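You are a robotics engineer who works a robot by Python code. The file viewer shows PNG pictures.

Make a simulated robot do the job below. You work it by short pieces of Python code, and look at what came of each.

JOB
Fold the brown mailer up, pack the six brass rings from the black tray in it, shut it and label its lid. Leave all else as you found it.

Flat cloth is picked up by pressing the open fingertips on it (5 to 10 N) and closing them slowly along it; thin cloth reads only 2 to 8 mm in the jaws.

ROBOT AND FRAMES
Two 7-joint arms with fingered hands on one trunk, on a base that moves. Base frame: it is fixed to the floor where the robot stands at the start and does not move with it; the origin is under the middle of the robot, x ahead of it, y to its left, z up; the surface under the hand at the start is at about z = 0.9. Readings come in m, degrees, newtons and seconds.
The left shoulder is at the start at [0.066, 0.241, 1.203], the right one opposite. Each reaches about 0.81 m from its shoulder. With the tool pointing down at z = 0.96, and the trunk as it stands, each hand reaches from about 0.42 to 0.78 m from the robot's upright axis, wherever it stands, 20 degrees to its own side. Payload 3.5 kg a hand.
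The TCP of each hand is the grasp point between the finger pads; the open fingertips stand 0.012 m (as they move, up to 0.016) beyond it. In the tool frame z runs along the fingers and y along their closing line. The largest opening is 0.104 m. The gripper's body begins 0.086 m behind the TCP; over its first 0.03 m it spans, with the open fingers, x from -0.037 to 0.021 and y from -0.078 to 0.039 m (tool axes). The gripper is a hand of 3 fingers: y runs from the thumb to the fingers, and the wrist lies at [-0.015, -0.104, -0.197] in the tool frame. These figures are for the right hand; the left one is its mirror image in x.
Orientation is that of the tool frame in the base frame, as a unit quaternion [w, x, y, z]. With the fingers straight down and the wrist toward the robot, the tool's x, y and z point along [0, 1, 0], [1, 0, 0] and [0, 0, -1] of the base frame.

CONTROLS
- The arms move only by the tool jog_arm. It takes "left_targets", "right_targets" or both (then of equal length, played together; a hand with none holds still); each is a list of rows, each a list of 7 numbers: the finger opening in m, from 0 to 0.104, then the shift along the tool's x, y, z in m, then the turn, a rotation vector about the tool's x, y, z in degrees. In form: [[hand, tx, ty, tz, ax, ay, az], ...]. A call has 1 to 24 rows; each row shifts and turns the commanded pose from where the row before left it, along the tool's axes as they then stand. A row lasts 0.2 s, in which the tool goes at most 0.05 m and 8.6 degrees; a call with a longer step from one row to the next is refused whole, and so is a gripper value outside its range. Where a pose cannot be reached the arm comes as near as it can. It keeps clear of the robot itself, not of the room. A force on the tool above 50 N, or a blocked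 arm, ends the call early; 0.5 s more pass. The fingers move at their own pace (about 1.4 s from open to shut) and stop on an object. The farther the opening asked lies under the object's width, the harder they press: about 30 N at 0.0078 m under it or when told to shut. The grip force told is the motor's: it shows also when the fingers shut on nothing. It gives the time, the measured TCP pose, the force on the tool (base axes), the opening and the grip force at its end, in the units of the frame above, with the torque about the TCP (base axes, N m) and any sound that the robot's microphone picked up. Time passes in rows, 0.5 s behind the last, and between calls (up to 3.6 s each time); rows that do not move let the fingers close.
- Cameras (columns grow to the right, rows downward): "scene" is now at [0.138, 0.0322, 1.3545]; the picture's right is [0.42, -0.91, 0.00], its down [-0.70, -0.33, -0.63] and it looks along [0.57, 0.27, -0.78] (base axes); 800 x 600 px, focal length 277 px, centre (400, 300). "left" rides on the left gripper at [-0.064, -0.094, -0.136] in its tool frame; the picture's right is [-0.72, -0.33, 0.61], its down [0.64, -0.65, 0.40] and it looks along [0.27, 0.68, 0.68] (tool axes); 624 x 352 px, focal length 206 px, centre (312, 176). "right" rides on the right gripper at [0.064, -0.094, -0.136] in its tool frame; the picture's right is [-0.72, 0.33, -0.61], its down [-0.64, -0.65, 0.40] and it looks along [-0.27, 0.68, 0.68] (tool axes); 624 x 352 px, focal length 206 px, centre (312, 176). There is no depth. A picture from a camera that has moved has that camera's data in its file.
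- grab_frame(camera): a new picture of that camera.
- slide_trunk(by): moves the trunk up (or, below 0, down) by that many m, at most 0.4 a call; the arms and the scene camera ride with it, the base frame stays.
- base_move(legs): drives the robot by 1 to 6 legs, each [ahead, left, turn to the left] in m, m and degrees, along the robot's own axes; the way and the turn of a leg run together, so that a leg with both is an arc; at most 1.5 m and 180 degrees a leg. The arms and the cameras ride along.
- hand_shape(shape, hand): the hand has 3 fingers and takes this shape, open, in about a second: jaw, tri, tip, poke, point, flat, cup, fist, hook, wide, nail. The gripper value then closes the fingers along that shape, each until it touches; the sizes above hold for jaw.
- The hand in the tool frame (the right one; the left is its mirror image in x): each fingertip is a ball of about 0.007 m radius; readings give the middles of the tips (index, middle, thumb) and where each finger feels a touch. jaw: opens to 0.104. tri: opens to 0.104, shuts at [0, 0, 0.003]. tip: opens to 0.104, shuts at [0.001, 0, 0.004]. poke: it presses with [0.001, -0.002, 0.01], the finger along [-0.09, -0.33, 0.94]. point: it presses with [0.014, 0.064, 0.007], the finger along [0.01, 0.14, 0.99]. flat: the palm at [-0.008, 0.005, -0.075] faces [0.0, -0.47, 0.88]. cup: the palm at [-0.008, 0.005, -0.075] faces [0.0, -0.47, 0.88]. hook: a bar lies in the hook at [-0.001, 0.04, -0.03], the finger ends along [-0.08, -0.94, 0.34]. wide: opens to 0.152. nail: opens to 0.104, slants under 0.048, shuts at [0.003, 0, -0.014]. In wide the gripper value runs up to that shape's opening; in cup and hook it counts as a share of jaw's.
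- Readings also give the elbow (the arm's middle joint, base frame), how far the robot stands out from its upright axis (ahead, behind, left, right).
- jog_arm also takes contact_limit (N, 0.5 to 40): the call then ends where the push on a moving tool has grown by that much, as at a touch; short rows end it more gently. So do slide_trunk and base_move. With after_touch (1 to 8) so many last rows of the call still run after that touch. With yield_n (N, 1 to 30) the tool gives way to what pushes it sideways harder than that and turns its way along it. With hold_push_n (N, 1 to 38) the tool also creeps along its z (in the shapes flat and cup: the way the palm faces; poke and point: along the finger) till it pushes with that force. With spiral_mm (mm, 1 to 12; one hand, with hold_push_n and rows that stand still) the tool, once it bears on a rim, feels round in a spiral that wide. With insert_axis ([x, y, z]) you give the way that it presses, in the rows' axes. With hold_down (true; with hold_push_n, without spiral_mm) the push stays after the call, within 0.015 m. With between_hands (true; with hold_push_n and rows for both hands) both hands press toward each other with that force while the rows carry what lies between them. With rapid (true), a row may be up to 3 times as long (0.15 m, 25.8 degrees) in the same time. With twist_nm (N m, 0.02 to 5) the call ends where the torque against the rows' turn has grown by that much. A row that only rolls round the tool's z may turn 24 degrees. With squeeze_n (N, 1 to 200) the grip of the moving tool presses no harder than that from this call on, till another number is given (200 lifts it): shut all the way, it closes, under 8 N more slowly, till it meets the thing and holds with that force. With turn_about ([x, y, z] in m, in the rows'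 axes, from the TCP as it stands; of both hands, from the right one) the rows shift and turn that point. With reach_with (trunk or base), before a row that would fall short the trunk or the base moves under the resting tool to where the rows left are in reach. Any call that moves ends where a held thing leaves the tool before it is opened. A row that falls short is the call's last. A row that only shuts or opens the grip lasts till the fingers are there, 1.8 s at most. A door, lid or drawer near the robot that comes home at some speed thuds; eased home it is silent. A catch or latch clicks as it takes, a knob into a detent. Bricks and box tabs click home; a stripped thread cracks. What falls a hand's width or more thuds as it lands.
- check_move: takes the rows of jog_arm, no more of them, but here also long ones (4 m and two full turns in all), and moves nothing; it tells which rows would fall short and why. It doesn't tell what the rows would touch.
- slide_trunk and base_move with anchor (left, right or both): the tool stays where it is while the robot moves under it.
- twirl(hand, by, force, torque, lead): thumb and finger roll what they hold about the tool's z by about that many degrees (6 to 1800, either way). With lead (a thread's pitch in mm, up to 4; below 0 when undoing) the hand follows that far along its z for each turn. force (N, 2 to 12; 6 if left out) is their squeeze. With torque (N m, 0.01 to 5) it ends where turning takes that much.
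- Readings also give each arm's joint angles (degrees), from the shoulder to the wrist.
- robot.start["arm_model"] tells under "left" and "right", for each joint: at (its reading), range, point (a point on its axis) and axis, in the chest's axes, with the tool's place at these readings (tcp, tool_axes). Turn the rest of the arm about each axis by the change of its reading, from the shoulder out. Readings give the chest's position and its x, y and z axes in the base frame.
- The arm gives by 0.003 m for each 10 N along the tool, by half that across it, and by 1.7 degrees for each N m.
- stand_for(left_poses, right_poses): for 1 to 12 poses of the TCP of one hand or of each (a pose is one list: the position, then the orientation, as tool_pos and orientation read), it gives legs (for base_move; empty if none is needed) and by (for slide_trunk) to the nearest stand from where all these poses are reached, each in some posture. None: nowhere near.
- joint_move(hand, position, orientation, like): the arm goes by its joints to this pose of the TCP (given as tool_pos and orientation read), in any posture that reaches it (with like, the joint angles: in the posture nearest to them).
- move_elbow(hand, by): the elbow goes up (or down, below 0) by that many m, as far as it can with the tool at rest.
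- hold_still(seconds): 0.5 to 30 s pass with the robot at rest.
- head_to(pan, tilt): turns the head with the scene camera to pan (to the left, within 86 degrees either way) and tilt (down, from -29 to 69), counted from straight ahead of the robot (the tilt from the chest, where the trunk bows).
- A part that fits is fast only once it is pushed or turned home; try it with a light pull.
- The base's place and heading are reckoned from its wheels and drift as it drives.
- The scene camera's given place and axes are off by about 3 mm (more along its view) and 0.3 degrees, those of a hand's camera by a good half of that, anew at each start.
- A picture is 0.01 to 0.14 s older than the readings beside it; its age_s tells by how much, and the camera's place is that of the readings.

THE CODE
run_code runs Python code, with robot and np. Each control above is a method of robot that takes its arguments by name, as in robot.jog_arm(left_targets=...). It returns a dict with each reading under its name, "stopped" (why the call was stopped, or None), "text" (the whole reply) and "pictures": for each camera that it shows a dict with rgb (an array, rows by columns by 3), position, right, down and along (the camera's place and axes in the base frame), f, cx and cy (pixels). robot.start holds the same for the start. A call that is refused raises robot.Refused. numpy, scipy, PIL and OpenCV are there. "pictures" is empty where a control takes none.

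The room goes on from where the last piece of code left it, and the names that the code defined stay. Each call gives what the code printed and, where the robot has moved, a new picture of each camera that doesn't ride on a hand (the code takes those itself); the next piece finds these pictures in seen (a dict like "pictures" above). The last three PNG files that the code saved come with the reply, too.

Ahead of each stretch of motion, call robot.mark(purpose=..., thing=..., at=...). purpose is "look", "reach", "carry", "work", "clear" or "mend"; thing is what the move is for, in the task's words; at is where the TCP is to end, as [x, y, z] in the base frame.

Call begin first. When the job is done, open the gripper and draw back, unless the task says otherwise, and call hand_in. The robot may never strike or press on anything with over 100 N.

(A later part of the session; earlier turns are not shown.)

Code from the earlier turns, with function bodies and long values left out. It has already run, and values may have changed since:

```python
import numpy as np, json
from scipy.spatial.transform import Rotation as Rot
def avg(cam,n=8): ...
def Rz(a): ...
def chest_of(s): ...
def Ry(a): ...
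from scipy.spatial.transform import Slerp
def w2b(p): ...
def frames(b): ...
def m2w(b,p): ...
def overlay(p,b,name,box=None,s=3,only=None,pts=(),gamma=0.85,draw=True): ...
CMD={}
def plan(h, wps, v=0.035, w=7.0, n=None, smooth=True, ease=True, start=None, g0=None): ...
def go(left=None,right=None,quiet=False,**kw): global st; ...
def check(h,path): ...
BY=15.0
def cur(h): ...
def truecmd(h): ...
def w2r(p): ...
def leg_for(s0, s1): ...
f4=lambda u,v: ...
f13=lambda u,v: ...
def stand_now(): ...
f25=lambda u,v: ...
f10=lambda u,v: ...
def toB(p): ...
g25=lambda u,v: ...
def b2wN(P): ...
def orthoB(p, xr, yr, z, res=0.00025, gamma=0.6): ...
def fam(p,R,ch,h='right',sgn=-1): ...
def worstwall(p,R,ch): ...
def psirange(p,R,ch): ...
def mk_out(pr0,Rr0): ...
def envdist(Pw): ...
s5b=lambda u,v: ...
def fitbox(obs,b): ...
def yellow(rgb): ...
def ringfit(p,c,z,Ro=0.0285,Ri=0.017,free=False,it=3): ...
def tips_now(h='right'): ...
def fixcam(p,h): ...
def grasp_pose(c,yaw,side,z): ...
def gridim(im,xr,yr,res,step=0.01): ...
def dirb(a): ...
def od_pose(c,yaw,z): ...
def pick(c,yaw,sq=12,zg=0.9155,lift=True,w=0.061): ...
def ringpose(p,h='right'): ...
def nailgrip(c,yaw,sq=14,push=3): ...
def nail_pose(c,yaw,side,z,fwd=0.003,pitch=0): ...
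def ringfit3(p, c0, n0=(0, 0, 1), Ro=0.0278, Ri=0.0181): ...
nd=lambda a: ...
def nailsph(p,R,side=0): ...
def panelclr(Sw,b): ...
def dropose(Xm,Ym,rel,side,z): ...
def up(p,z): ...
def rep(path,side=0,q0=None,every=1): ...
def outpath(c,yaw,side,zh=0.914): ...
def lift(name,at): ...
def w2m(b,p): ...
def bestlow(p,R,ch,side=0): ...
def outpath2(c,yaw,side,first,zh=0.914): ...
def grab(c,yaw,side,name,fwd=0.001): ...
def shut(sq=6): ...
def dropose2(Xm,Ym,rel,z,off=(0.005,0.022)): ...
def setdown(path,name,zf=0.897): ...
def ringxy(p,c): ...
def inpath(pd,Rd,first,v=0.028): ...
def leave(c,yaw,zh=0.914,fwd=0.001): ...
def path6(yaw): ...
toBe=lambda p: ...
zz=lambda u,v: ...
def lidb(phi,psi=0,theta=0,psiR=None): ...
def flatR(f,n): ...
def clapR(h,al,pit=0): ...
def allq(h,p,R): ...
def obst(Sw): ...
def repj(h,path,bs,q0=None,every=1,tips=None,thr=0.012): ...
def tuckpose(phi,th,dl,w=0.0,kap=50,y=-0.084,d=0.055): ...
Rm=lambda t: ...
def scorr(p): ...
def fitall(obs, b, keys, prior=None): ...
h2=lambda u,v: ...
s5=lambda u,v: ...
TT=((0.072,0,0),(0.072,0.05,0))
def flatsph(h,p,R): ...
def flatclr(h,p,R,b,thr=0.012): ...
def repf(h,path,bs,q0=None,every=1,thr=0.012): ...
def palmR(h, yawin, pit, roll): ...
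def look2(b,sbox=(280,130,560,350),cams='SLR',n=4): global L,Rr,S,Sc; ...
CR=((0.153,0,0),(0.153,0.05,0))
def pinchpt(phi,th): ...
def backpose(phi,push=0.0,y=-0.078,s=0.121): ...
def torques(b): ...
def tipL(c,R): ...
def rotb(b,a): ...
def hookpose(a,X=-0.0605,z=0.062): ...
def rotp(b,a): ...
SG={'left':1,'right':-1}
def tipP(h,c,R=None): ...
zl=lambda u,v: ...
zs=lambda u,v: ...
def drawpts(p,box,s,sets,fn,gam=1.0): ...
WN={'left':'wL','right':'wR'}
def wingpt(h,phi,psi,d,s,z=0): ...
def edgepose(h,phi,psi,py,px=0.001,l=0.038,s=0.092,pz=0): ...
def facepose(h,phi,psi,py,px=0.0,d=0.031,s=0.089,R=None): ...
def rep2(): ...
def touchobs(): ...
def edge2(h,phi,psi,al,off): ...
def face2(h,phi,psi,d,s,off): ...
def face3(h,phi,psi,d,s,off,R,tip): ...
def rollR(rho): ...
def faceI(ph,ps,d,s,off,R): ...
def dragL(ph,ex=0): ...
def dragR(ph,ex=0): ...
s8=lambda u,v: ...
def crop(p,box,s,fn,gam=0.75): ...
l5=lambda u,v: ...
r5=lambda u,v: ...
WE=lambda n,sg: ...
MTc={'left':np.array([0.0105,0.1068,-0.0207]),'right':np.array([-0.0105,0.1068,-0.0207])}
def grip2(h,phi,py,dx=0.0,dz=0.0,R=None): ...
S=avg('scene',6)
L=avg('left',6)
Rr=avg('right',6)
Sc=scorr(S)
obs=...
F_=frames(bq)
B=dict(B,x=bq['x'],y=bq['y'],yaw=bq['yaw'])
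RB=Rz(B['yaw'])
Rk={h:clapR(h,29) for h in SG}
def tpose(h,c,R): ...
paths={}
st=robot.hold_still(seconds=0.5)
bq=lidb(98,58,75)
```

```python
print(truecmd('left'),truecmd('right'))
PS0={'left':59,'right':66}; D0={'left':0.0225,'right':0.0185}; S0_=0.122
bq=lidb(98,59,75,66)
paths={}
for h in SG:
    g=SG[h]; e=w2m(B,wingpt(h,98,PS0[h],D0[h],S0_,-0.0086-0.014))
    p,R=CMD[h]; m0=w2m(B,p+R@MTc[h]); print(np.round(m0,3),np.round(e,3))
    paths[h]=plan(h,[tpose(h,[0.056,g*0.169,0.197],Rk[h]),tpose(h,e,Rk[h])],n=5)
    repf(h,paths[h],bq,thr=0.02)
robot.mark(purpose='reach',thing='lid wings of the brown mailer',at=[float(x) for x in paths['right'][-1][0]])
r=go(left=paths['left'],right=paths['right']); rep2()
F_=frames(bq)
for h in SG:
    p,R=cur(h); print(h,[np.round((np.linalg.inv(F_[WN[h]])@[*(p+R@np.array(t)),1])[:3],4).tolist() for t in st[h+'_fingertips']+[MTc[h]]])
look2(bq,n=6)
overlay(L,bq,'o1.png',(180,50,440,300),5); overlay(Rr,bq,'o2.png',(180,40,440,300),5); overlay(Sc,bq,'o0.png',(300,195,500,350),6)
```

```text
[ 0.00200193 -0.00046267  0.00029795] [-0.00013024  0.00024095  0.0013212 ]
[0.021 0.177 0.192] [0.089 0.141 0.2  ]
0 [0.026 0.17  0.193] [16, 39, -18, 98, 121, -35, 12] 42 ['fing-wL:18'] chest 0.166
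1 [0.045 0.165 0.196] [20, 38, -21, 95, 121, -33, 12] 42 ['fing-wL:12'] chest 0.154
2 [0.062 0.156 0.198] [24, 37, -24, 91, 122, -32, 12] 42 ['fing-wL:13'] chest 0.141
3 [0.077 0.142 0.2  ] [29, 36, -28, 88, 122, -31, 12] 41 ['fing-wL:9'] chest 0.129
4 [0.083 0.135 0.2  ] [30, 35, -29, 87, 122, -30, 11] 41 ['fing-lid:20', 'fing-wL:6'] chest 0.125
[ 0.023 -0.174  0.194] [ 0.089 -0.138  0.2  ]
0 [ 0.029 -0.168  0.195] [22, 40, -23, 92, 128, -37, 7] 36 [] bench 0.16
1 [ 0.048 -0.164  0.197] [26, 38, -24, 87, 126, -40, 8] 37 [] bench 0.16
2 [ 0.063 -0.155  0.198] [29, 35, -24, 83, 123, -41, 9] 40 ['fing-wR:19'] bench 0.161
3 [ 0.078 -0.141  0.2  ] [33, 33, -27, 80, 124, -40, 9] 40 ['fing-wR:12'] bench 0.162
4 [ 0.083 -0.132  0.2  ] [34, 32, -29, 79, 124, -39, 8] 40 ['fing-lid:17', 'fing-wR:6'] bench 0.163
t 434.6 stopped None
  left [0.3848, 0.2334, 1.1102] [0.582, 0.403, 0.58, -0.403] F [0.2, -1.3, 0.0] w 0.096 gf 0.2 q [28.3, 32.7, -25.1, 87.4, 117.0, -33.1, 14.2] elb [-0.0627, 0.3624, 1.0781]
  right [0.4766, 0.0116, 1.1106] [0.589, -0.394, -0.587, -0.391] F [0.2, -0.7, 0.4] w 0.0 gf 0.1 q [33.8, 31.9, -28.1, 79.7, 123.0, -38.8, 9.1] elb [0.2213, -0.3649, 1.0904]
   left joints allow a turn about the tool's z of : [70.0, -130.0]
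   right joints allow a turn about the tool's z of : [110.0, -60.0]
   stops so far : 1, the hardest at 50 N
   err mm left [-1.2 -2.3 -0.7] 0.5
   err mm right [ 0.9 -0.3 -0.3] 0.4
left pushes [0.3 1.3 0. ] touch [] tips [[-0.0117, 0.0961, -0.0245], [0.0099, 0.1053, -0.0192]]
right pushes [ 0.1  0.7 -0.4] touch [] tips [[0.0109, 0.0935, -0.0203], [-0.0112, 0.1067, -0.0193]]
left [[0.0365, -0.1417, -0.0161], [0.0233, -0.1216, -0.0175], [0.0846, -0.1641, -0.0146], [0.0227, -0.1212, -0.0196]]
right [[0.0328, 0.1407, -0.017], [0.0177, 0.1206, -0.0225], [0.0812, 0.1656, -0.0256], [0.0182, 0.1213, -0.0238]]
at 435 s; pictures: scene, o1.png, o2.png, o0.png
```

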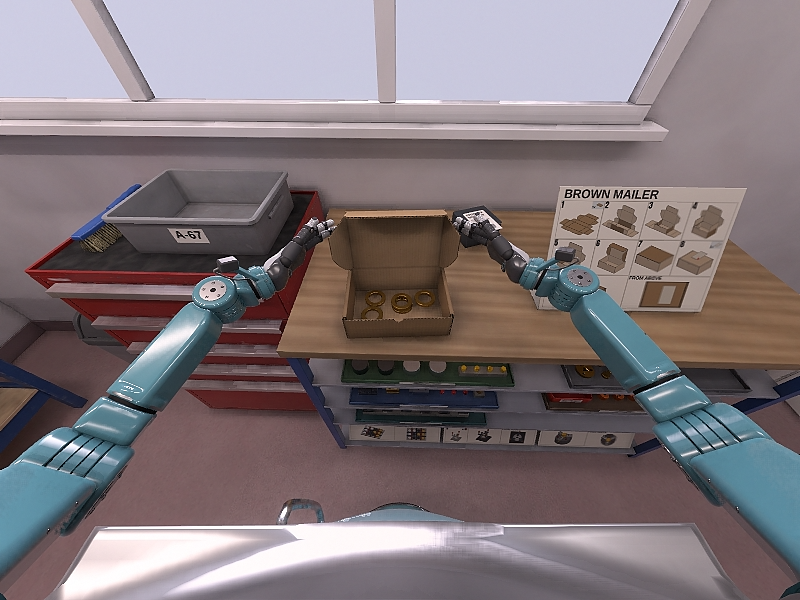

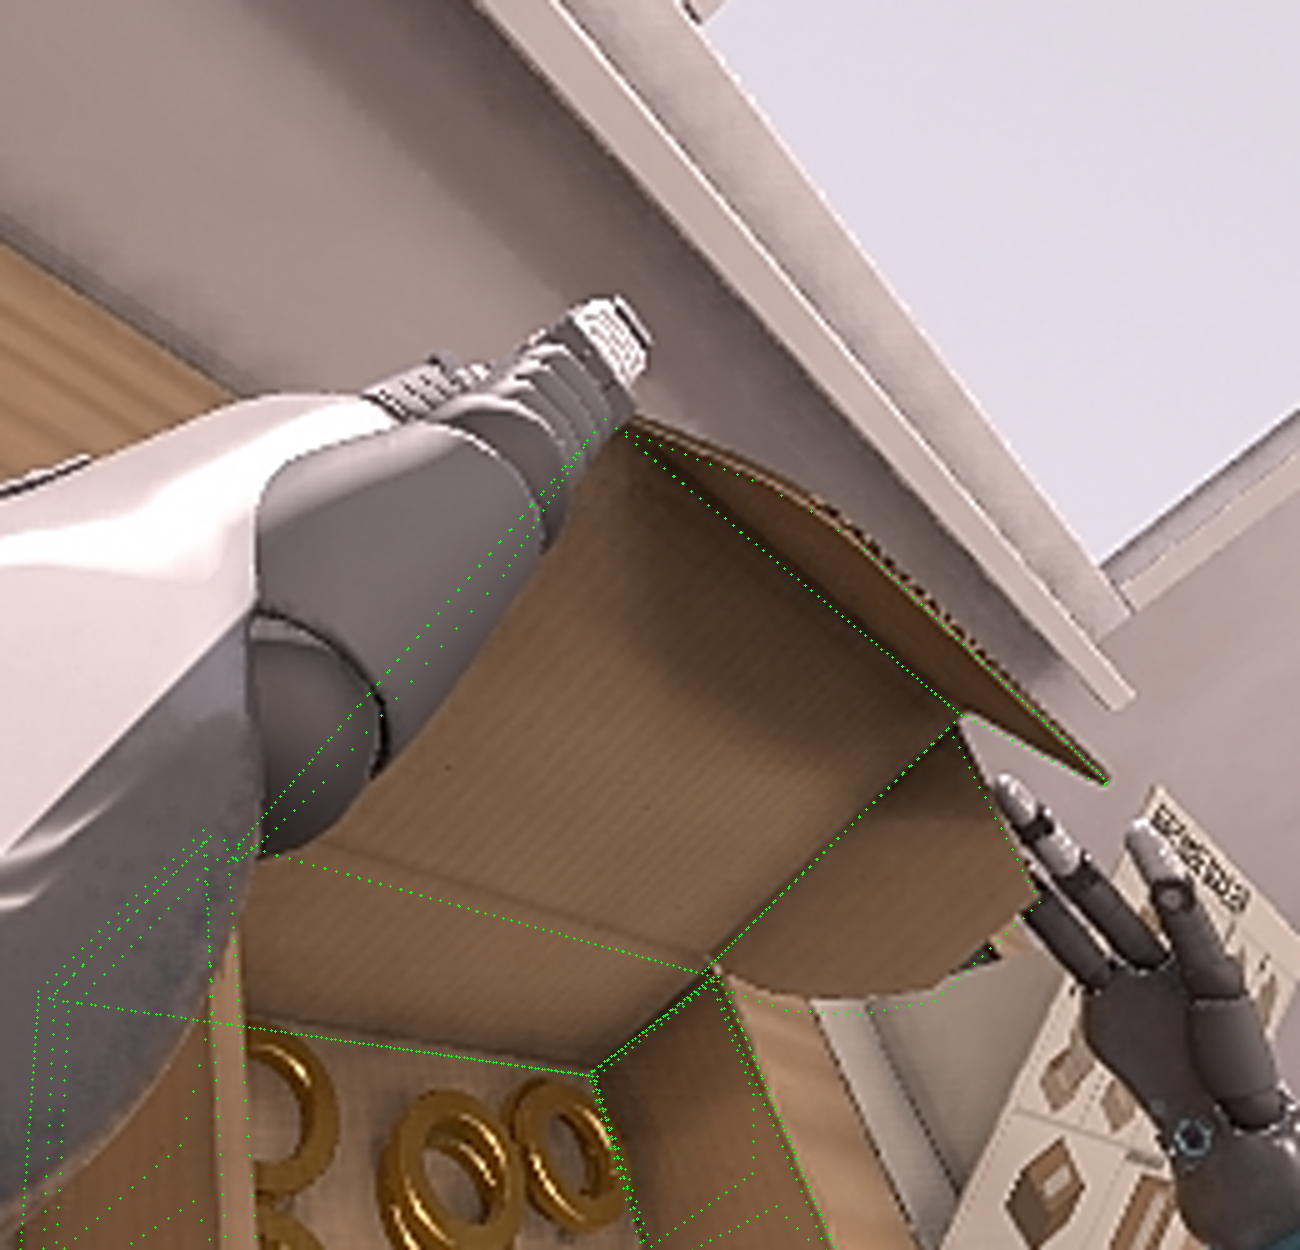

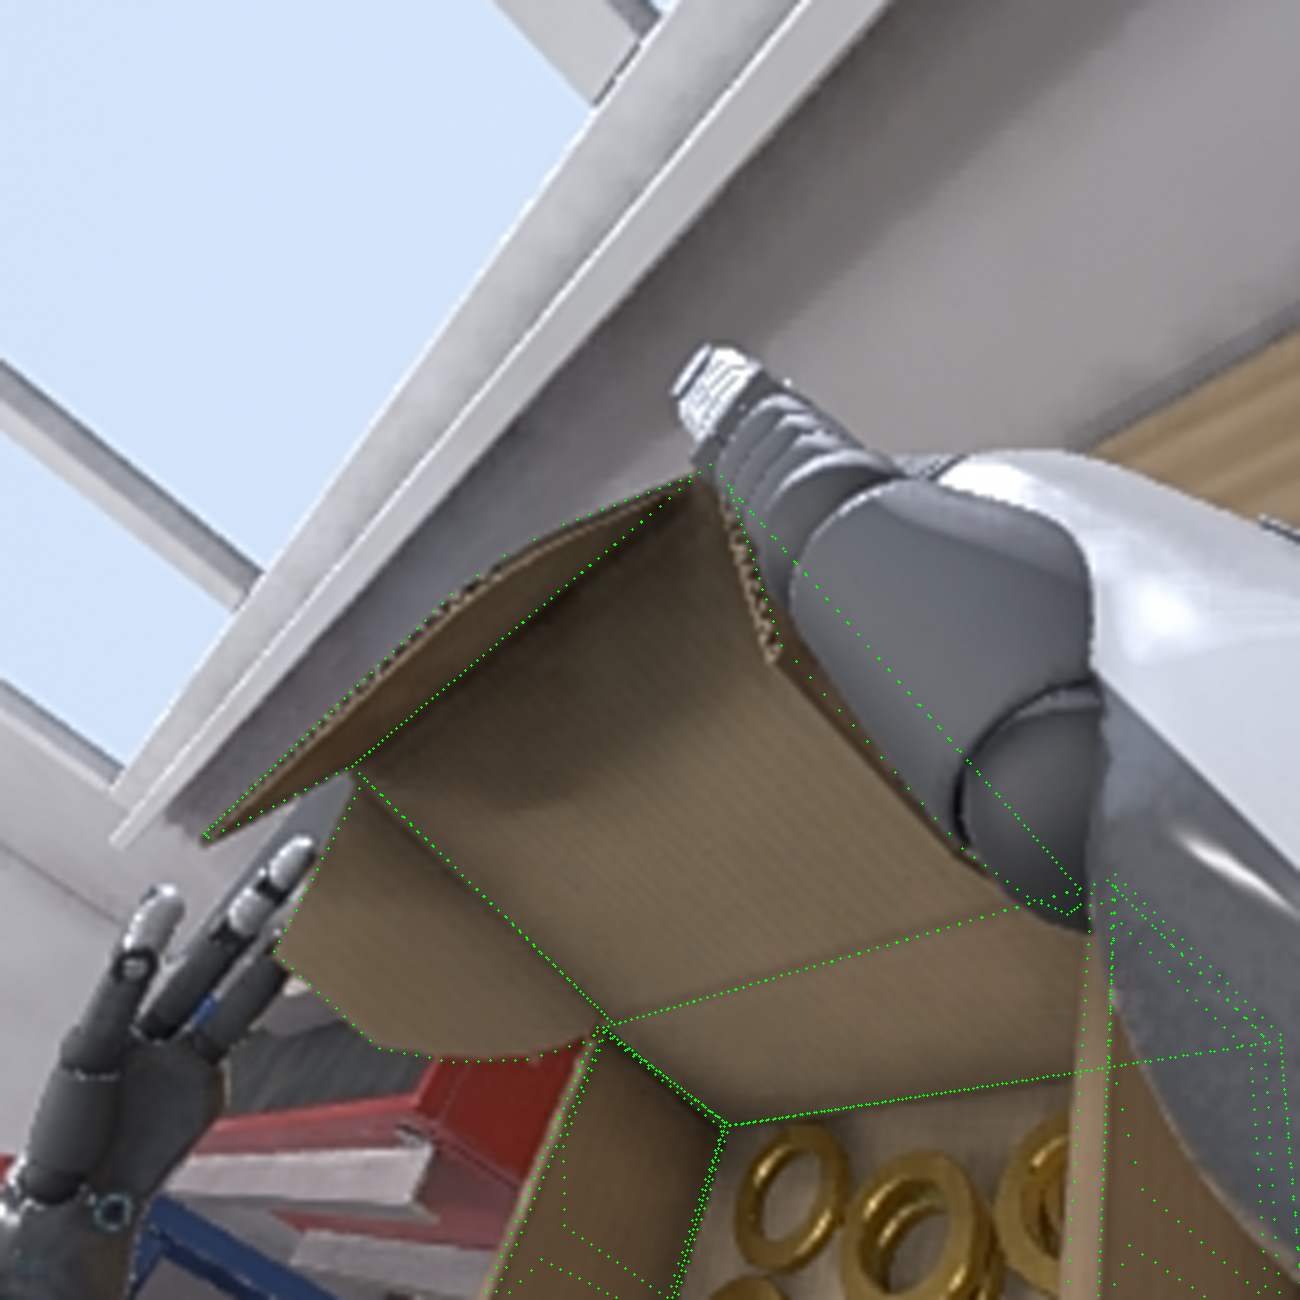

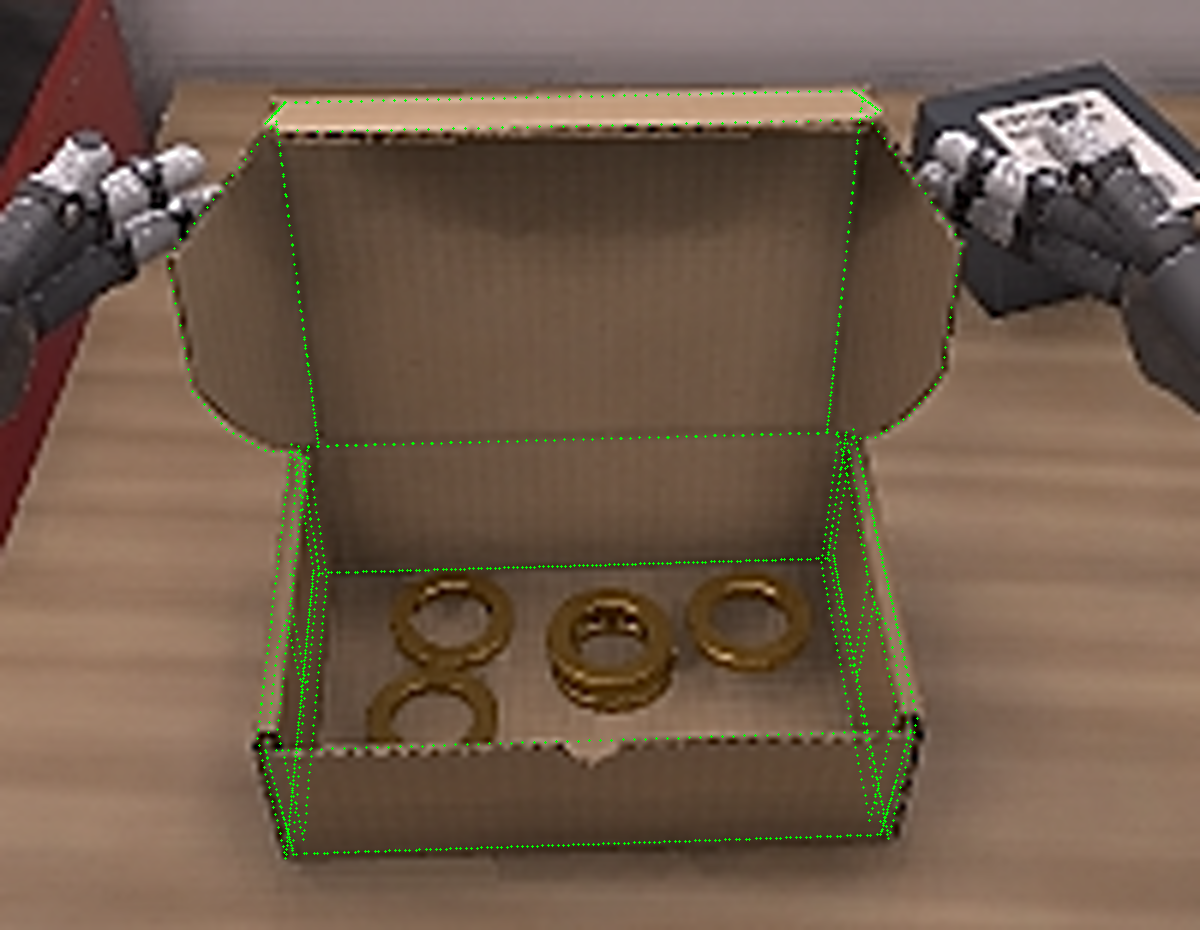

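```python
def hold2(h,phi,psi,py,dx=0.0,dz=0.0):
    d=D0[h]-0.007*np.radians(psi-PS0[h])
    c=wingpt(h,phi,psi,d,S0_,-0.0086)+RB@np.array([dx,-SG[h]*py,dz]); return (c-Rk[h]@MTc[h],Rk[h],0.104)
DX={'left':0.001,'right':-0.0005}; PY0={'left':-0.0017,'right':0.0006}
paths={}
for h in SG:
    e=wingpt(h,98,PS0[h],D0[h],S0_,-0.0086-0.006)+RB@np.array([DX[h],-SG[h]*PY0[h],0])
    paths[h]=[(e-Rk[h]@MTc[h],Rk[h],0.104)]+[hold2(h,98-4*t,PS0[h]+(93-PS0[h])*t,PY0[h]+0.0048*t,DX[h]) for t in (0,0.25,0.5,0.75,1,1,1)]
    print([np.round(w2m(B,x[0]+x[1]@MTc[h]),4).tolist() for x in paths[h][:6]])
robot.mark(purpose='work',thing='lid wings of the brown mailer',at=[float(x) for x in paths['right'][-1][0]])
r=go(left=paths['left'],right=paths['right']); rep2()
bq=lidb(94,93,75)
look2(bq,n=4)
overlay(L,bq,'o1.png',(180,50,440,300),5); overlay(Rr,bq,'o2.png',(180,40,440,300),5); overlay(Sc,bq,'o0.png',(300,195,500,350),6)
```

```text
[[0.086, 0.1358, 0.2009], [0.083, 0.1307, 0.2014], [0.0791, 0.1267, 0.2016], [0.0758, 0.1226, 0.2017], [0.0729, 0.1185, 0.2016], [0.0705, 0.1145, 0.2015]]
[[0.0853, -0.1303, 0.2008], [0.0829, -0.1248, 0.2012], [0.0798, -0.1217, 0.2013], [0.077, -0.1185, 0.2014], [0.0745, -0.1154, 0.2014], [0.0721, -0.1124, 0.2013]]
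t 436.8 stopped None
  left [0.3779, 0.2066, 1.1124] [0.586, 0.397, 0.584, -0.398] F [-2.7, 2.5, 0.5] w 0.096 gf 0.1 q [27.5, 34.7, -30.3, 93.7, 114.5, -25.2, 18.5] elb [-0.0704, 0.3679, 1.0793]
  right [0.4523, 0.0277, 1.1118] [0.587, -0.398, -0.584, -0.396] F [3.0, -3.1, 0.4] w 0.0 gf 0.1 q [31.4, 32.8, -30.5, 87.0, 119.7, -32.2, 13.3] elb [0.2125, -0.3703, 1.0849]
   left_mean force : [-1.83, 2.9, -0.32]
   left_touch : [None, [0.0114, 0.1078, -0.0158], None]
   right_mean force : [2.02, -2.7, -0.01]
   right_touch : [None, [-0.0112, 0.1083, -0.0179], None]
   left joints allow a turn about the tool's z of : [80.0, -140.0]
   right joints allow a turn about the tool's z of : [130.0, -70.0]
   stops so far : 1, the hardest at 50 N
   err mm left [-0.7  2.4  0.4] 0.7
   err mm right [ 1.9 -1.8  0. ] 1.1
left pushes [ 0.6 -3.4  0.3] touch [None, [0.0715, 0.1133, 0.201], None] tips [[-0.0117, 0.0961, -0.0245], [0.0113, 0.108, -0.0208]]
right pushes [-0.9  3.3  0. ] touch [None, [0.0743, -0.1139, 0.2001], None] tips [[0.0115, 0.0962, -0.0241], [-0.0107, 0.108, -0.0226]]
at 437 s; pictures: scene, o1.png, o2.png, o0.png
```

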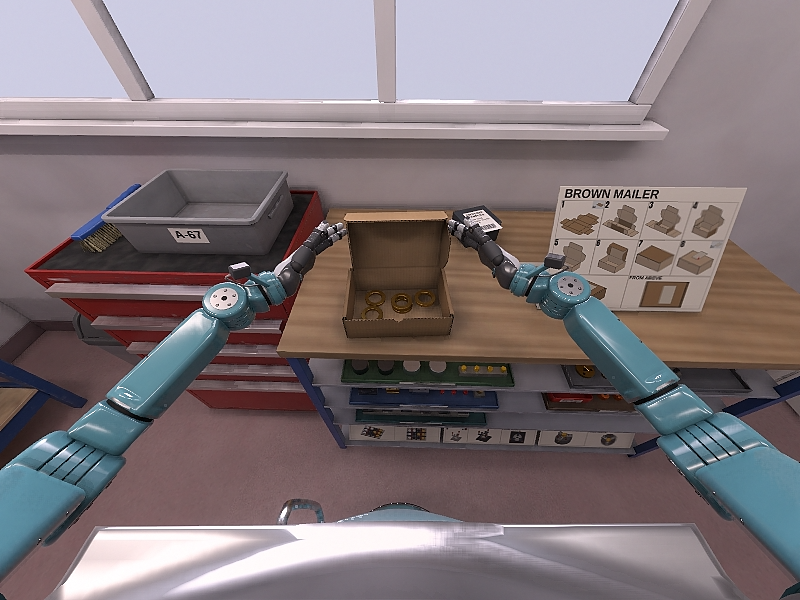

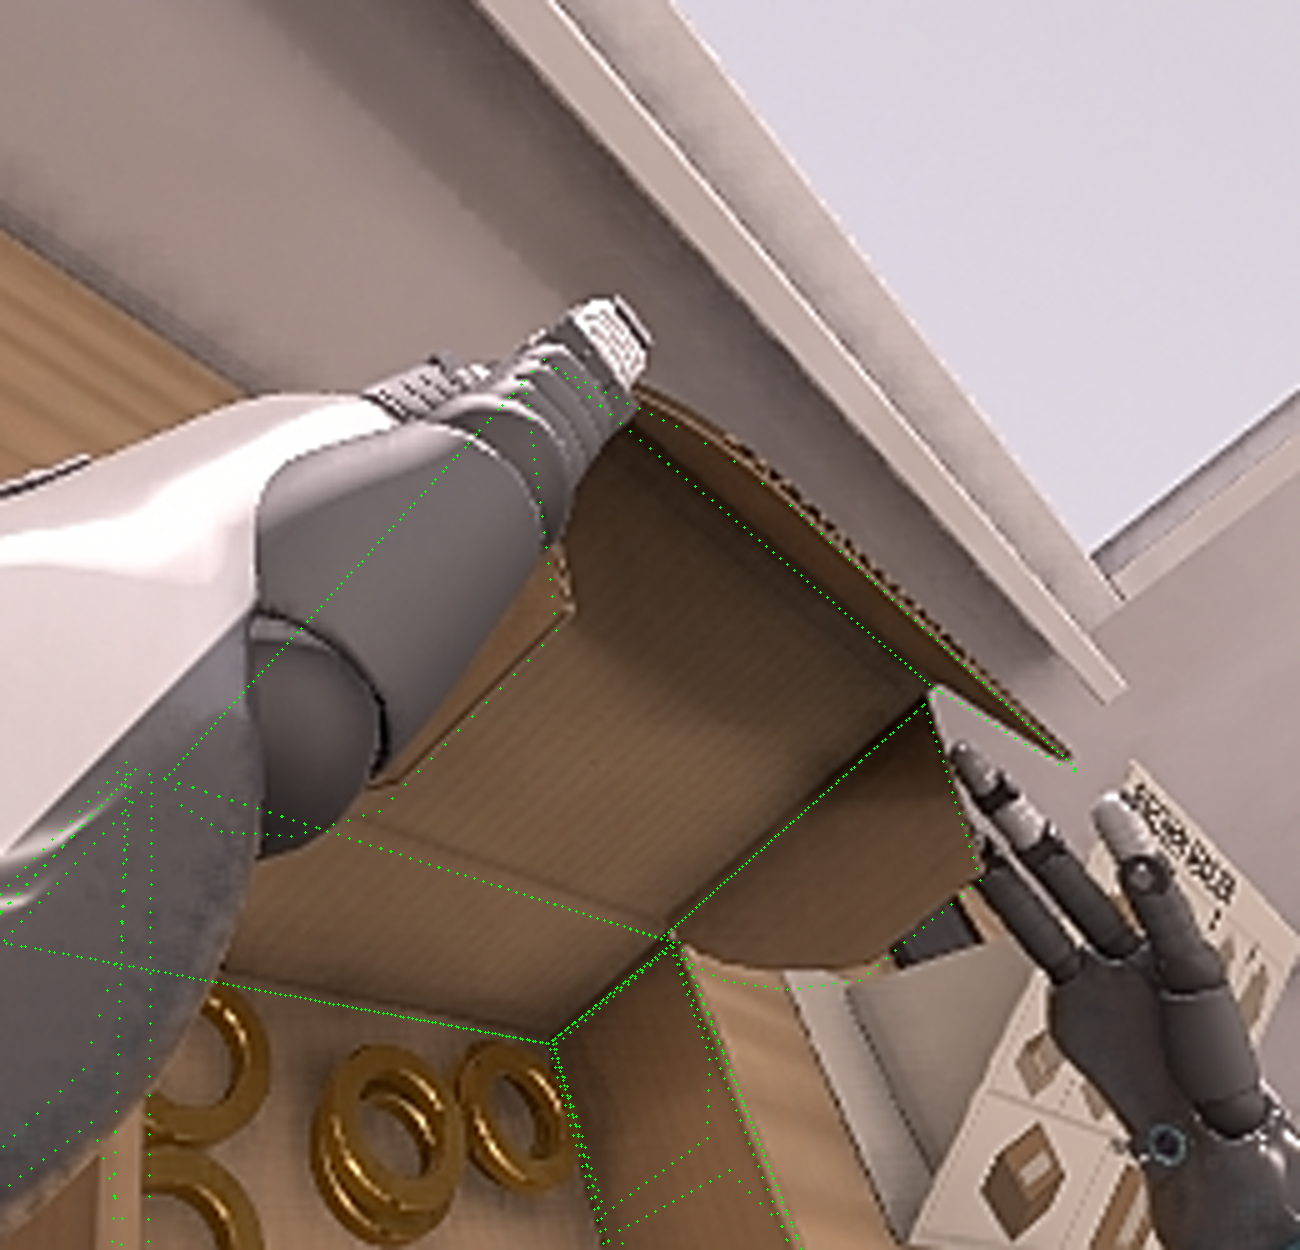

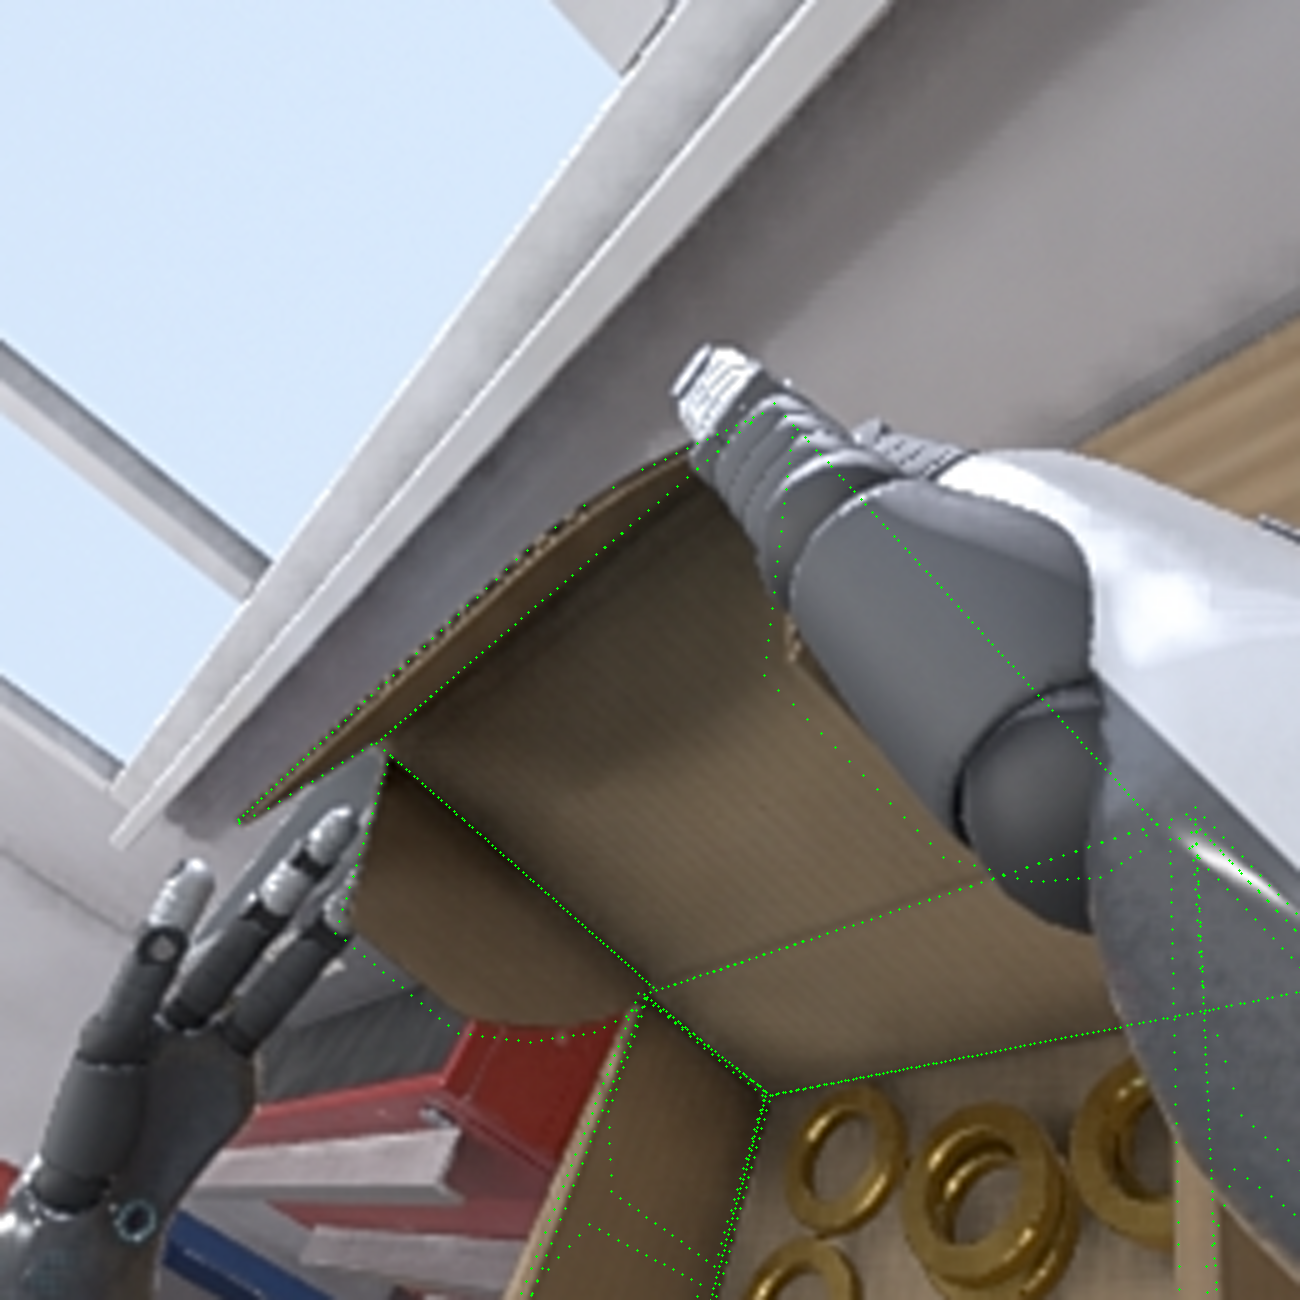

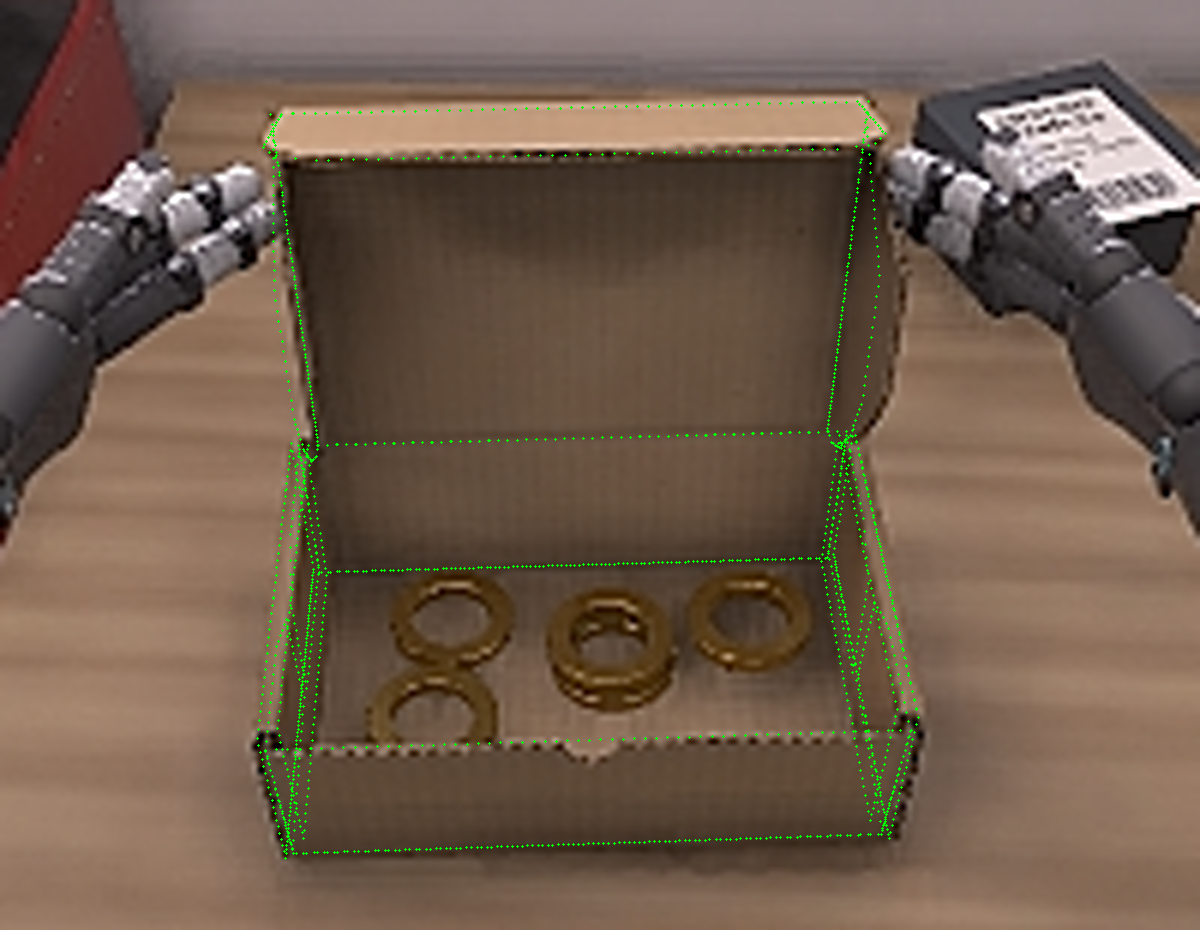

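```python
s6=lambda u,v:(300+u/6,195+v/6)
obs=[(Sc,s6(890,836),'m',(-0.0794,-0.1229,0)),(Sc,s6(921,722),'m',(-0.0794,-0.1229,0.081)),(Sc,s6(287,857),'m',(-0.0794,0.1229,0)),(Sc,s6(254,738),'m',(-0.0794,0.1229,0.081)),
 (Sc,s6(293,330),*WE('wL',-1)),(Sc,s6(900,330),*WE('wR',1)),(Sc,s6(350,161),'tuck',TT),(Sc,s6(800,152),'tuck',TT),(Sc,s6(350,109),'lid',CR),(Sc,s6(800,99),'lid',CR),
 (L,l5(571,606),'wL',(0.069,-0.122,0)),(L,l5(984,874),'wR',(0.069,0.122,0)),(L,l5(931,686),'lid',(0.153,-0.11,0)),(L,l5(550,1045),'m',(0.0766,-0.113,0.0028)),
 (Rr,r5(793,656),'wR',(0.069,0.122,0)),(Rr,r5(350,930),'wL',(0.069,-0.122,0)),(Rr,r5(380,746),'lid',(0.153,0.11,0)),(Rr,r5(768,1094),'m',(0.0766,0.113,0.0028))]
bq=fitall(obs,lidb(94,98,75,84),['lid','wL','wR','tuck'])
def wc(b):
    F_=frames(b)
    for h in SG:
        p,R=cur(h); print(h,'tip',np.round((np.linalg.inv(F_[WN[h]])@[*(p+R@np.array(st[h+'_fingertips'][1])),1])[:3],4),'touch',[np.round((np.linalg.inv(F_[WN[h]])@[*t,1])[:3],4).tolist() for t in touchobs()[h]])
wc(bq); print(np.round(w2m(B,frames(bq)['lid'][:3,3]),4))
```

```text
res [ 0.3  0.5  0.2 -1.4 -0.7  0.3 -0.2 -0.6 -0.3 -1.3  0.1 -0.1  0.   0.1
 -0.4  4.   0.8  0.9  0.7  0.3 -1.4 -0.3 -0.5 -1.7 -1.7 -1.5  0.1 -1.5
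  1.7  0.2]
shift [0. 0.] dyaw 0.0 phi 95.0 {'wL': 96.0, 'wR': 86.6, 'tuck': 77.6}
left tip [ 0.0177 -0.1214 -0.0102] touch [[0.0185, -0.1213, -0.0053]]
right tip [ 0.0169  0.1211 -0.0076] touch [[0.0162, 0.1206, -0.0029]]
[ 0.0797 -0.      0.0785]
at 437 s; pictures: none, as the robot has not moved
```

```python
HG=np.array([0.0797,0,0.0785])
C0={h:w2m(B,CMD[h][0]+CMD[h][1]@MTc[h]) for h in SG}
def arc(h,phi,ex,dr=0.0,phi0=95.0):
    v=Ry(-(phi0-phi))@(C0[h]-HG); rad=np.array([v[0],0,v[2]]); rad/=np.linalg.norm(rad)
    return tpose(h,HG+v+rad*dr+[0,-SG[h]*ex,0],Rk[h])
print(np.round(w2m(B,arc('left',30,0)[0]+Rk['left']@MTc['left']),3))
phs=[93.5,90.5,86,81,77.5,76]
paths={'left':[arc('left',ph,0) for ph in phs],'right':[arc('right',ph,ex) for ph,ex in zip(phs,(0.0012,0.002,0.0028,0.0028,0.0028,0.0028))]}
robot.mark(purpose='work',thing='lid of the brown mailer',at=[float(x) for x in paths['right'][-1][0]])
r=go(left=paths['left']+paths['left'][-1:]*2,right=paths['right']+paths['right'][-1:]*2); rep2()
bq=lidb(76,96,76,94)
look2(bq,n=2)
overlay(L,bq,'o1.png',(180,50,440,300),5); overlay(Rr,bq,'o2.png',(180,40,440,300),5); overlay(Sc,bq,'o0.png',(300,195,500,350),6)
```

```text
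[-0.036  0.115  0.122]
t 439.2 stopped None
  left [0.3405, 0.1893, 1.1026] [0.585, 0.4, 0.584, -0.396] F [-1.6, 3.6, 0.5] w 0.096 gf 0.1 q [20.0, 37.9, -29.3, 102.3, 113.3, -21.4, 18.9] elb [-0.1054, 0.3726, 1.0753]
  right [0.4155, 0.0167, 1.1027] [-0.584, 0.398, 0.585, 0.398] F [2.8, -3.3, 0.3] w 0.0 gf 0.2 q [24.2, 36.9, -30.2, 96.4, 120.2, -27.6, 13.1] elb [0.1888, -0.3959, 1.0777]
   left_mean force : [-1.57, 3.87, 0.73]
   left_touch : [None, [0.0095, 0.107, -0.0146], None]
   right_mean force : [2.29, -3.73, 1.06]
   right_touch : [None, [-0.0099, 0.1067, -0.0146], None]
   left joints allow a turn about the tool's z of : [110.0, -170.0]
   right joints allow a turn about the tool's z of : [150.0, -90.0]
   stops so far : 1, the hardest at 50 N
   err mm left [-1.4 -0.2  0.3] 0.6
   err mm right [ 2.9 -0.7  0.1] 1.3
left pushes [ 0.  -4.2 -0.7] touch [None, [0.0296, 0.1098, 0.1937], None] tips [[-0.0117, 0.0961, -0.0245], [0.0107, 0.1066, -0.0191]]
right pushes [-0.7  4.3 -1.1] touch [None, [0.0345, -0.1075, 0.1929], None] tips [[0.0115, 0.0962, -0.0241], [-0.0103, 0.1061, -0.02]]
at 439 s; pictures: scene, o1.png, o2.png, o0.png
```

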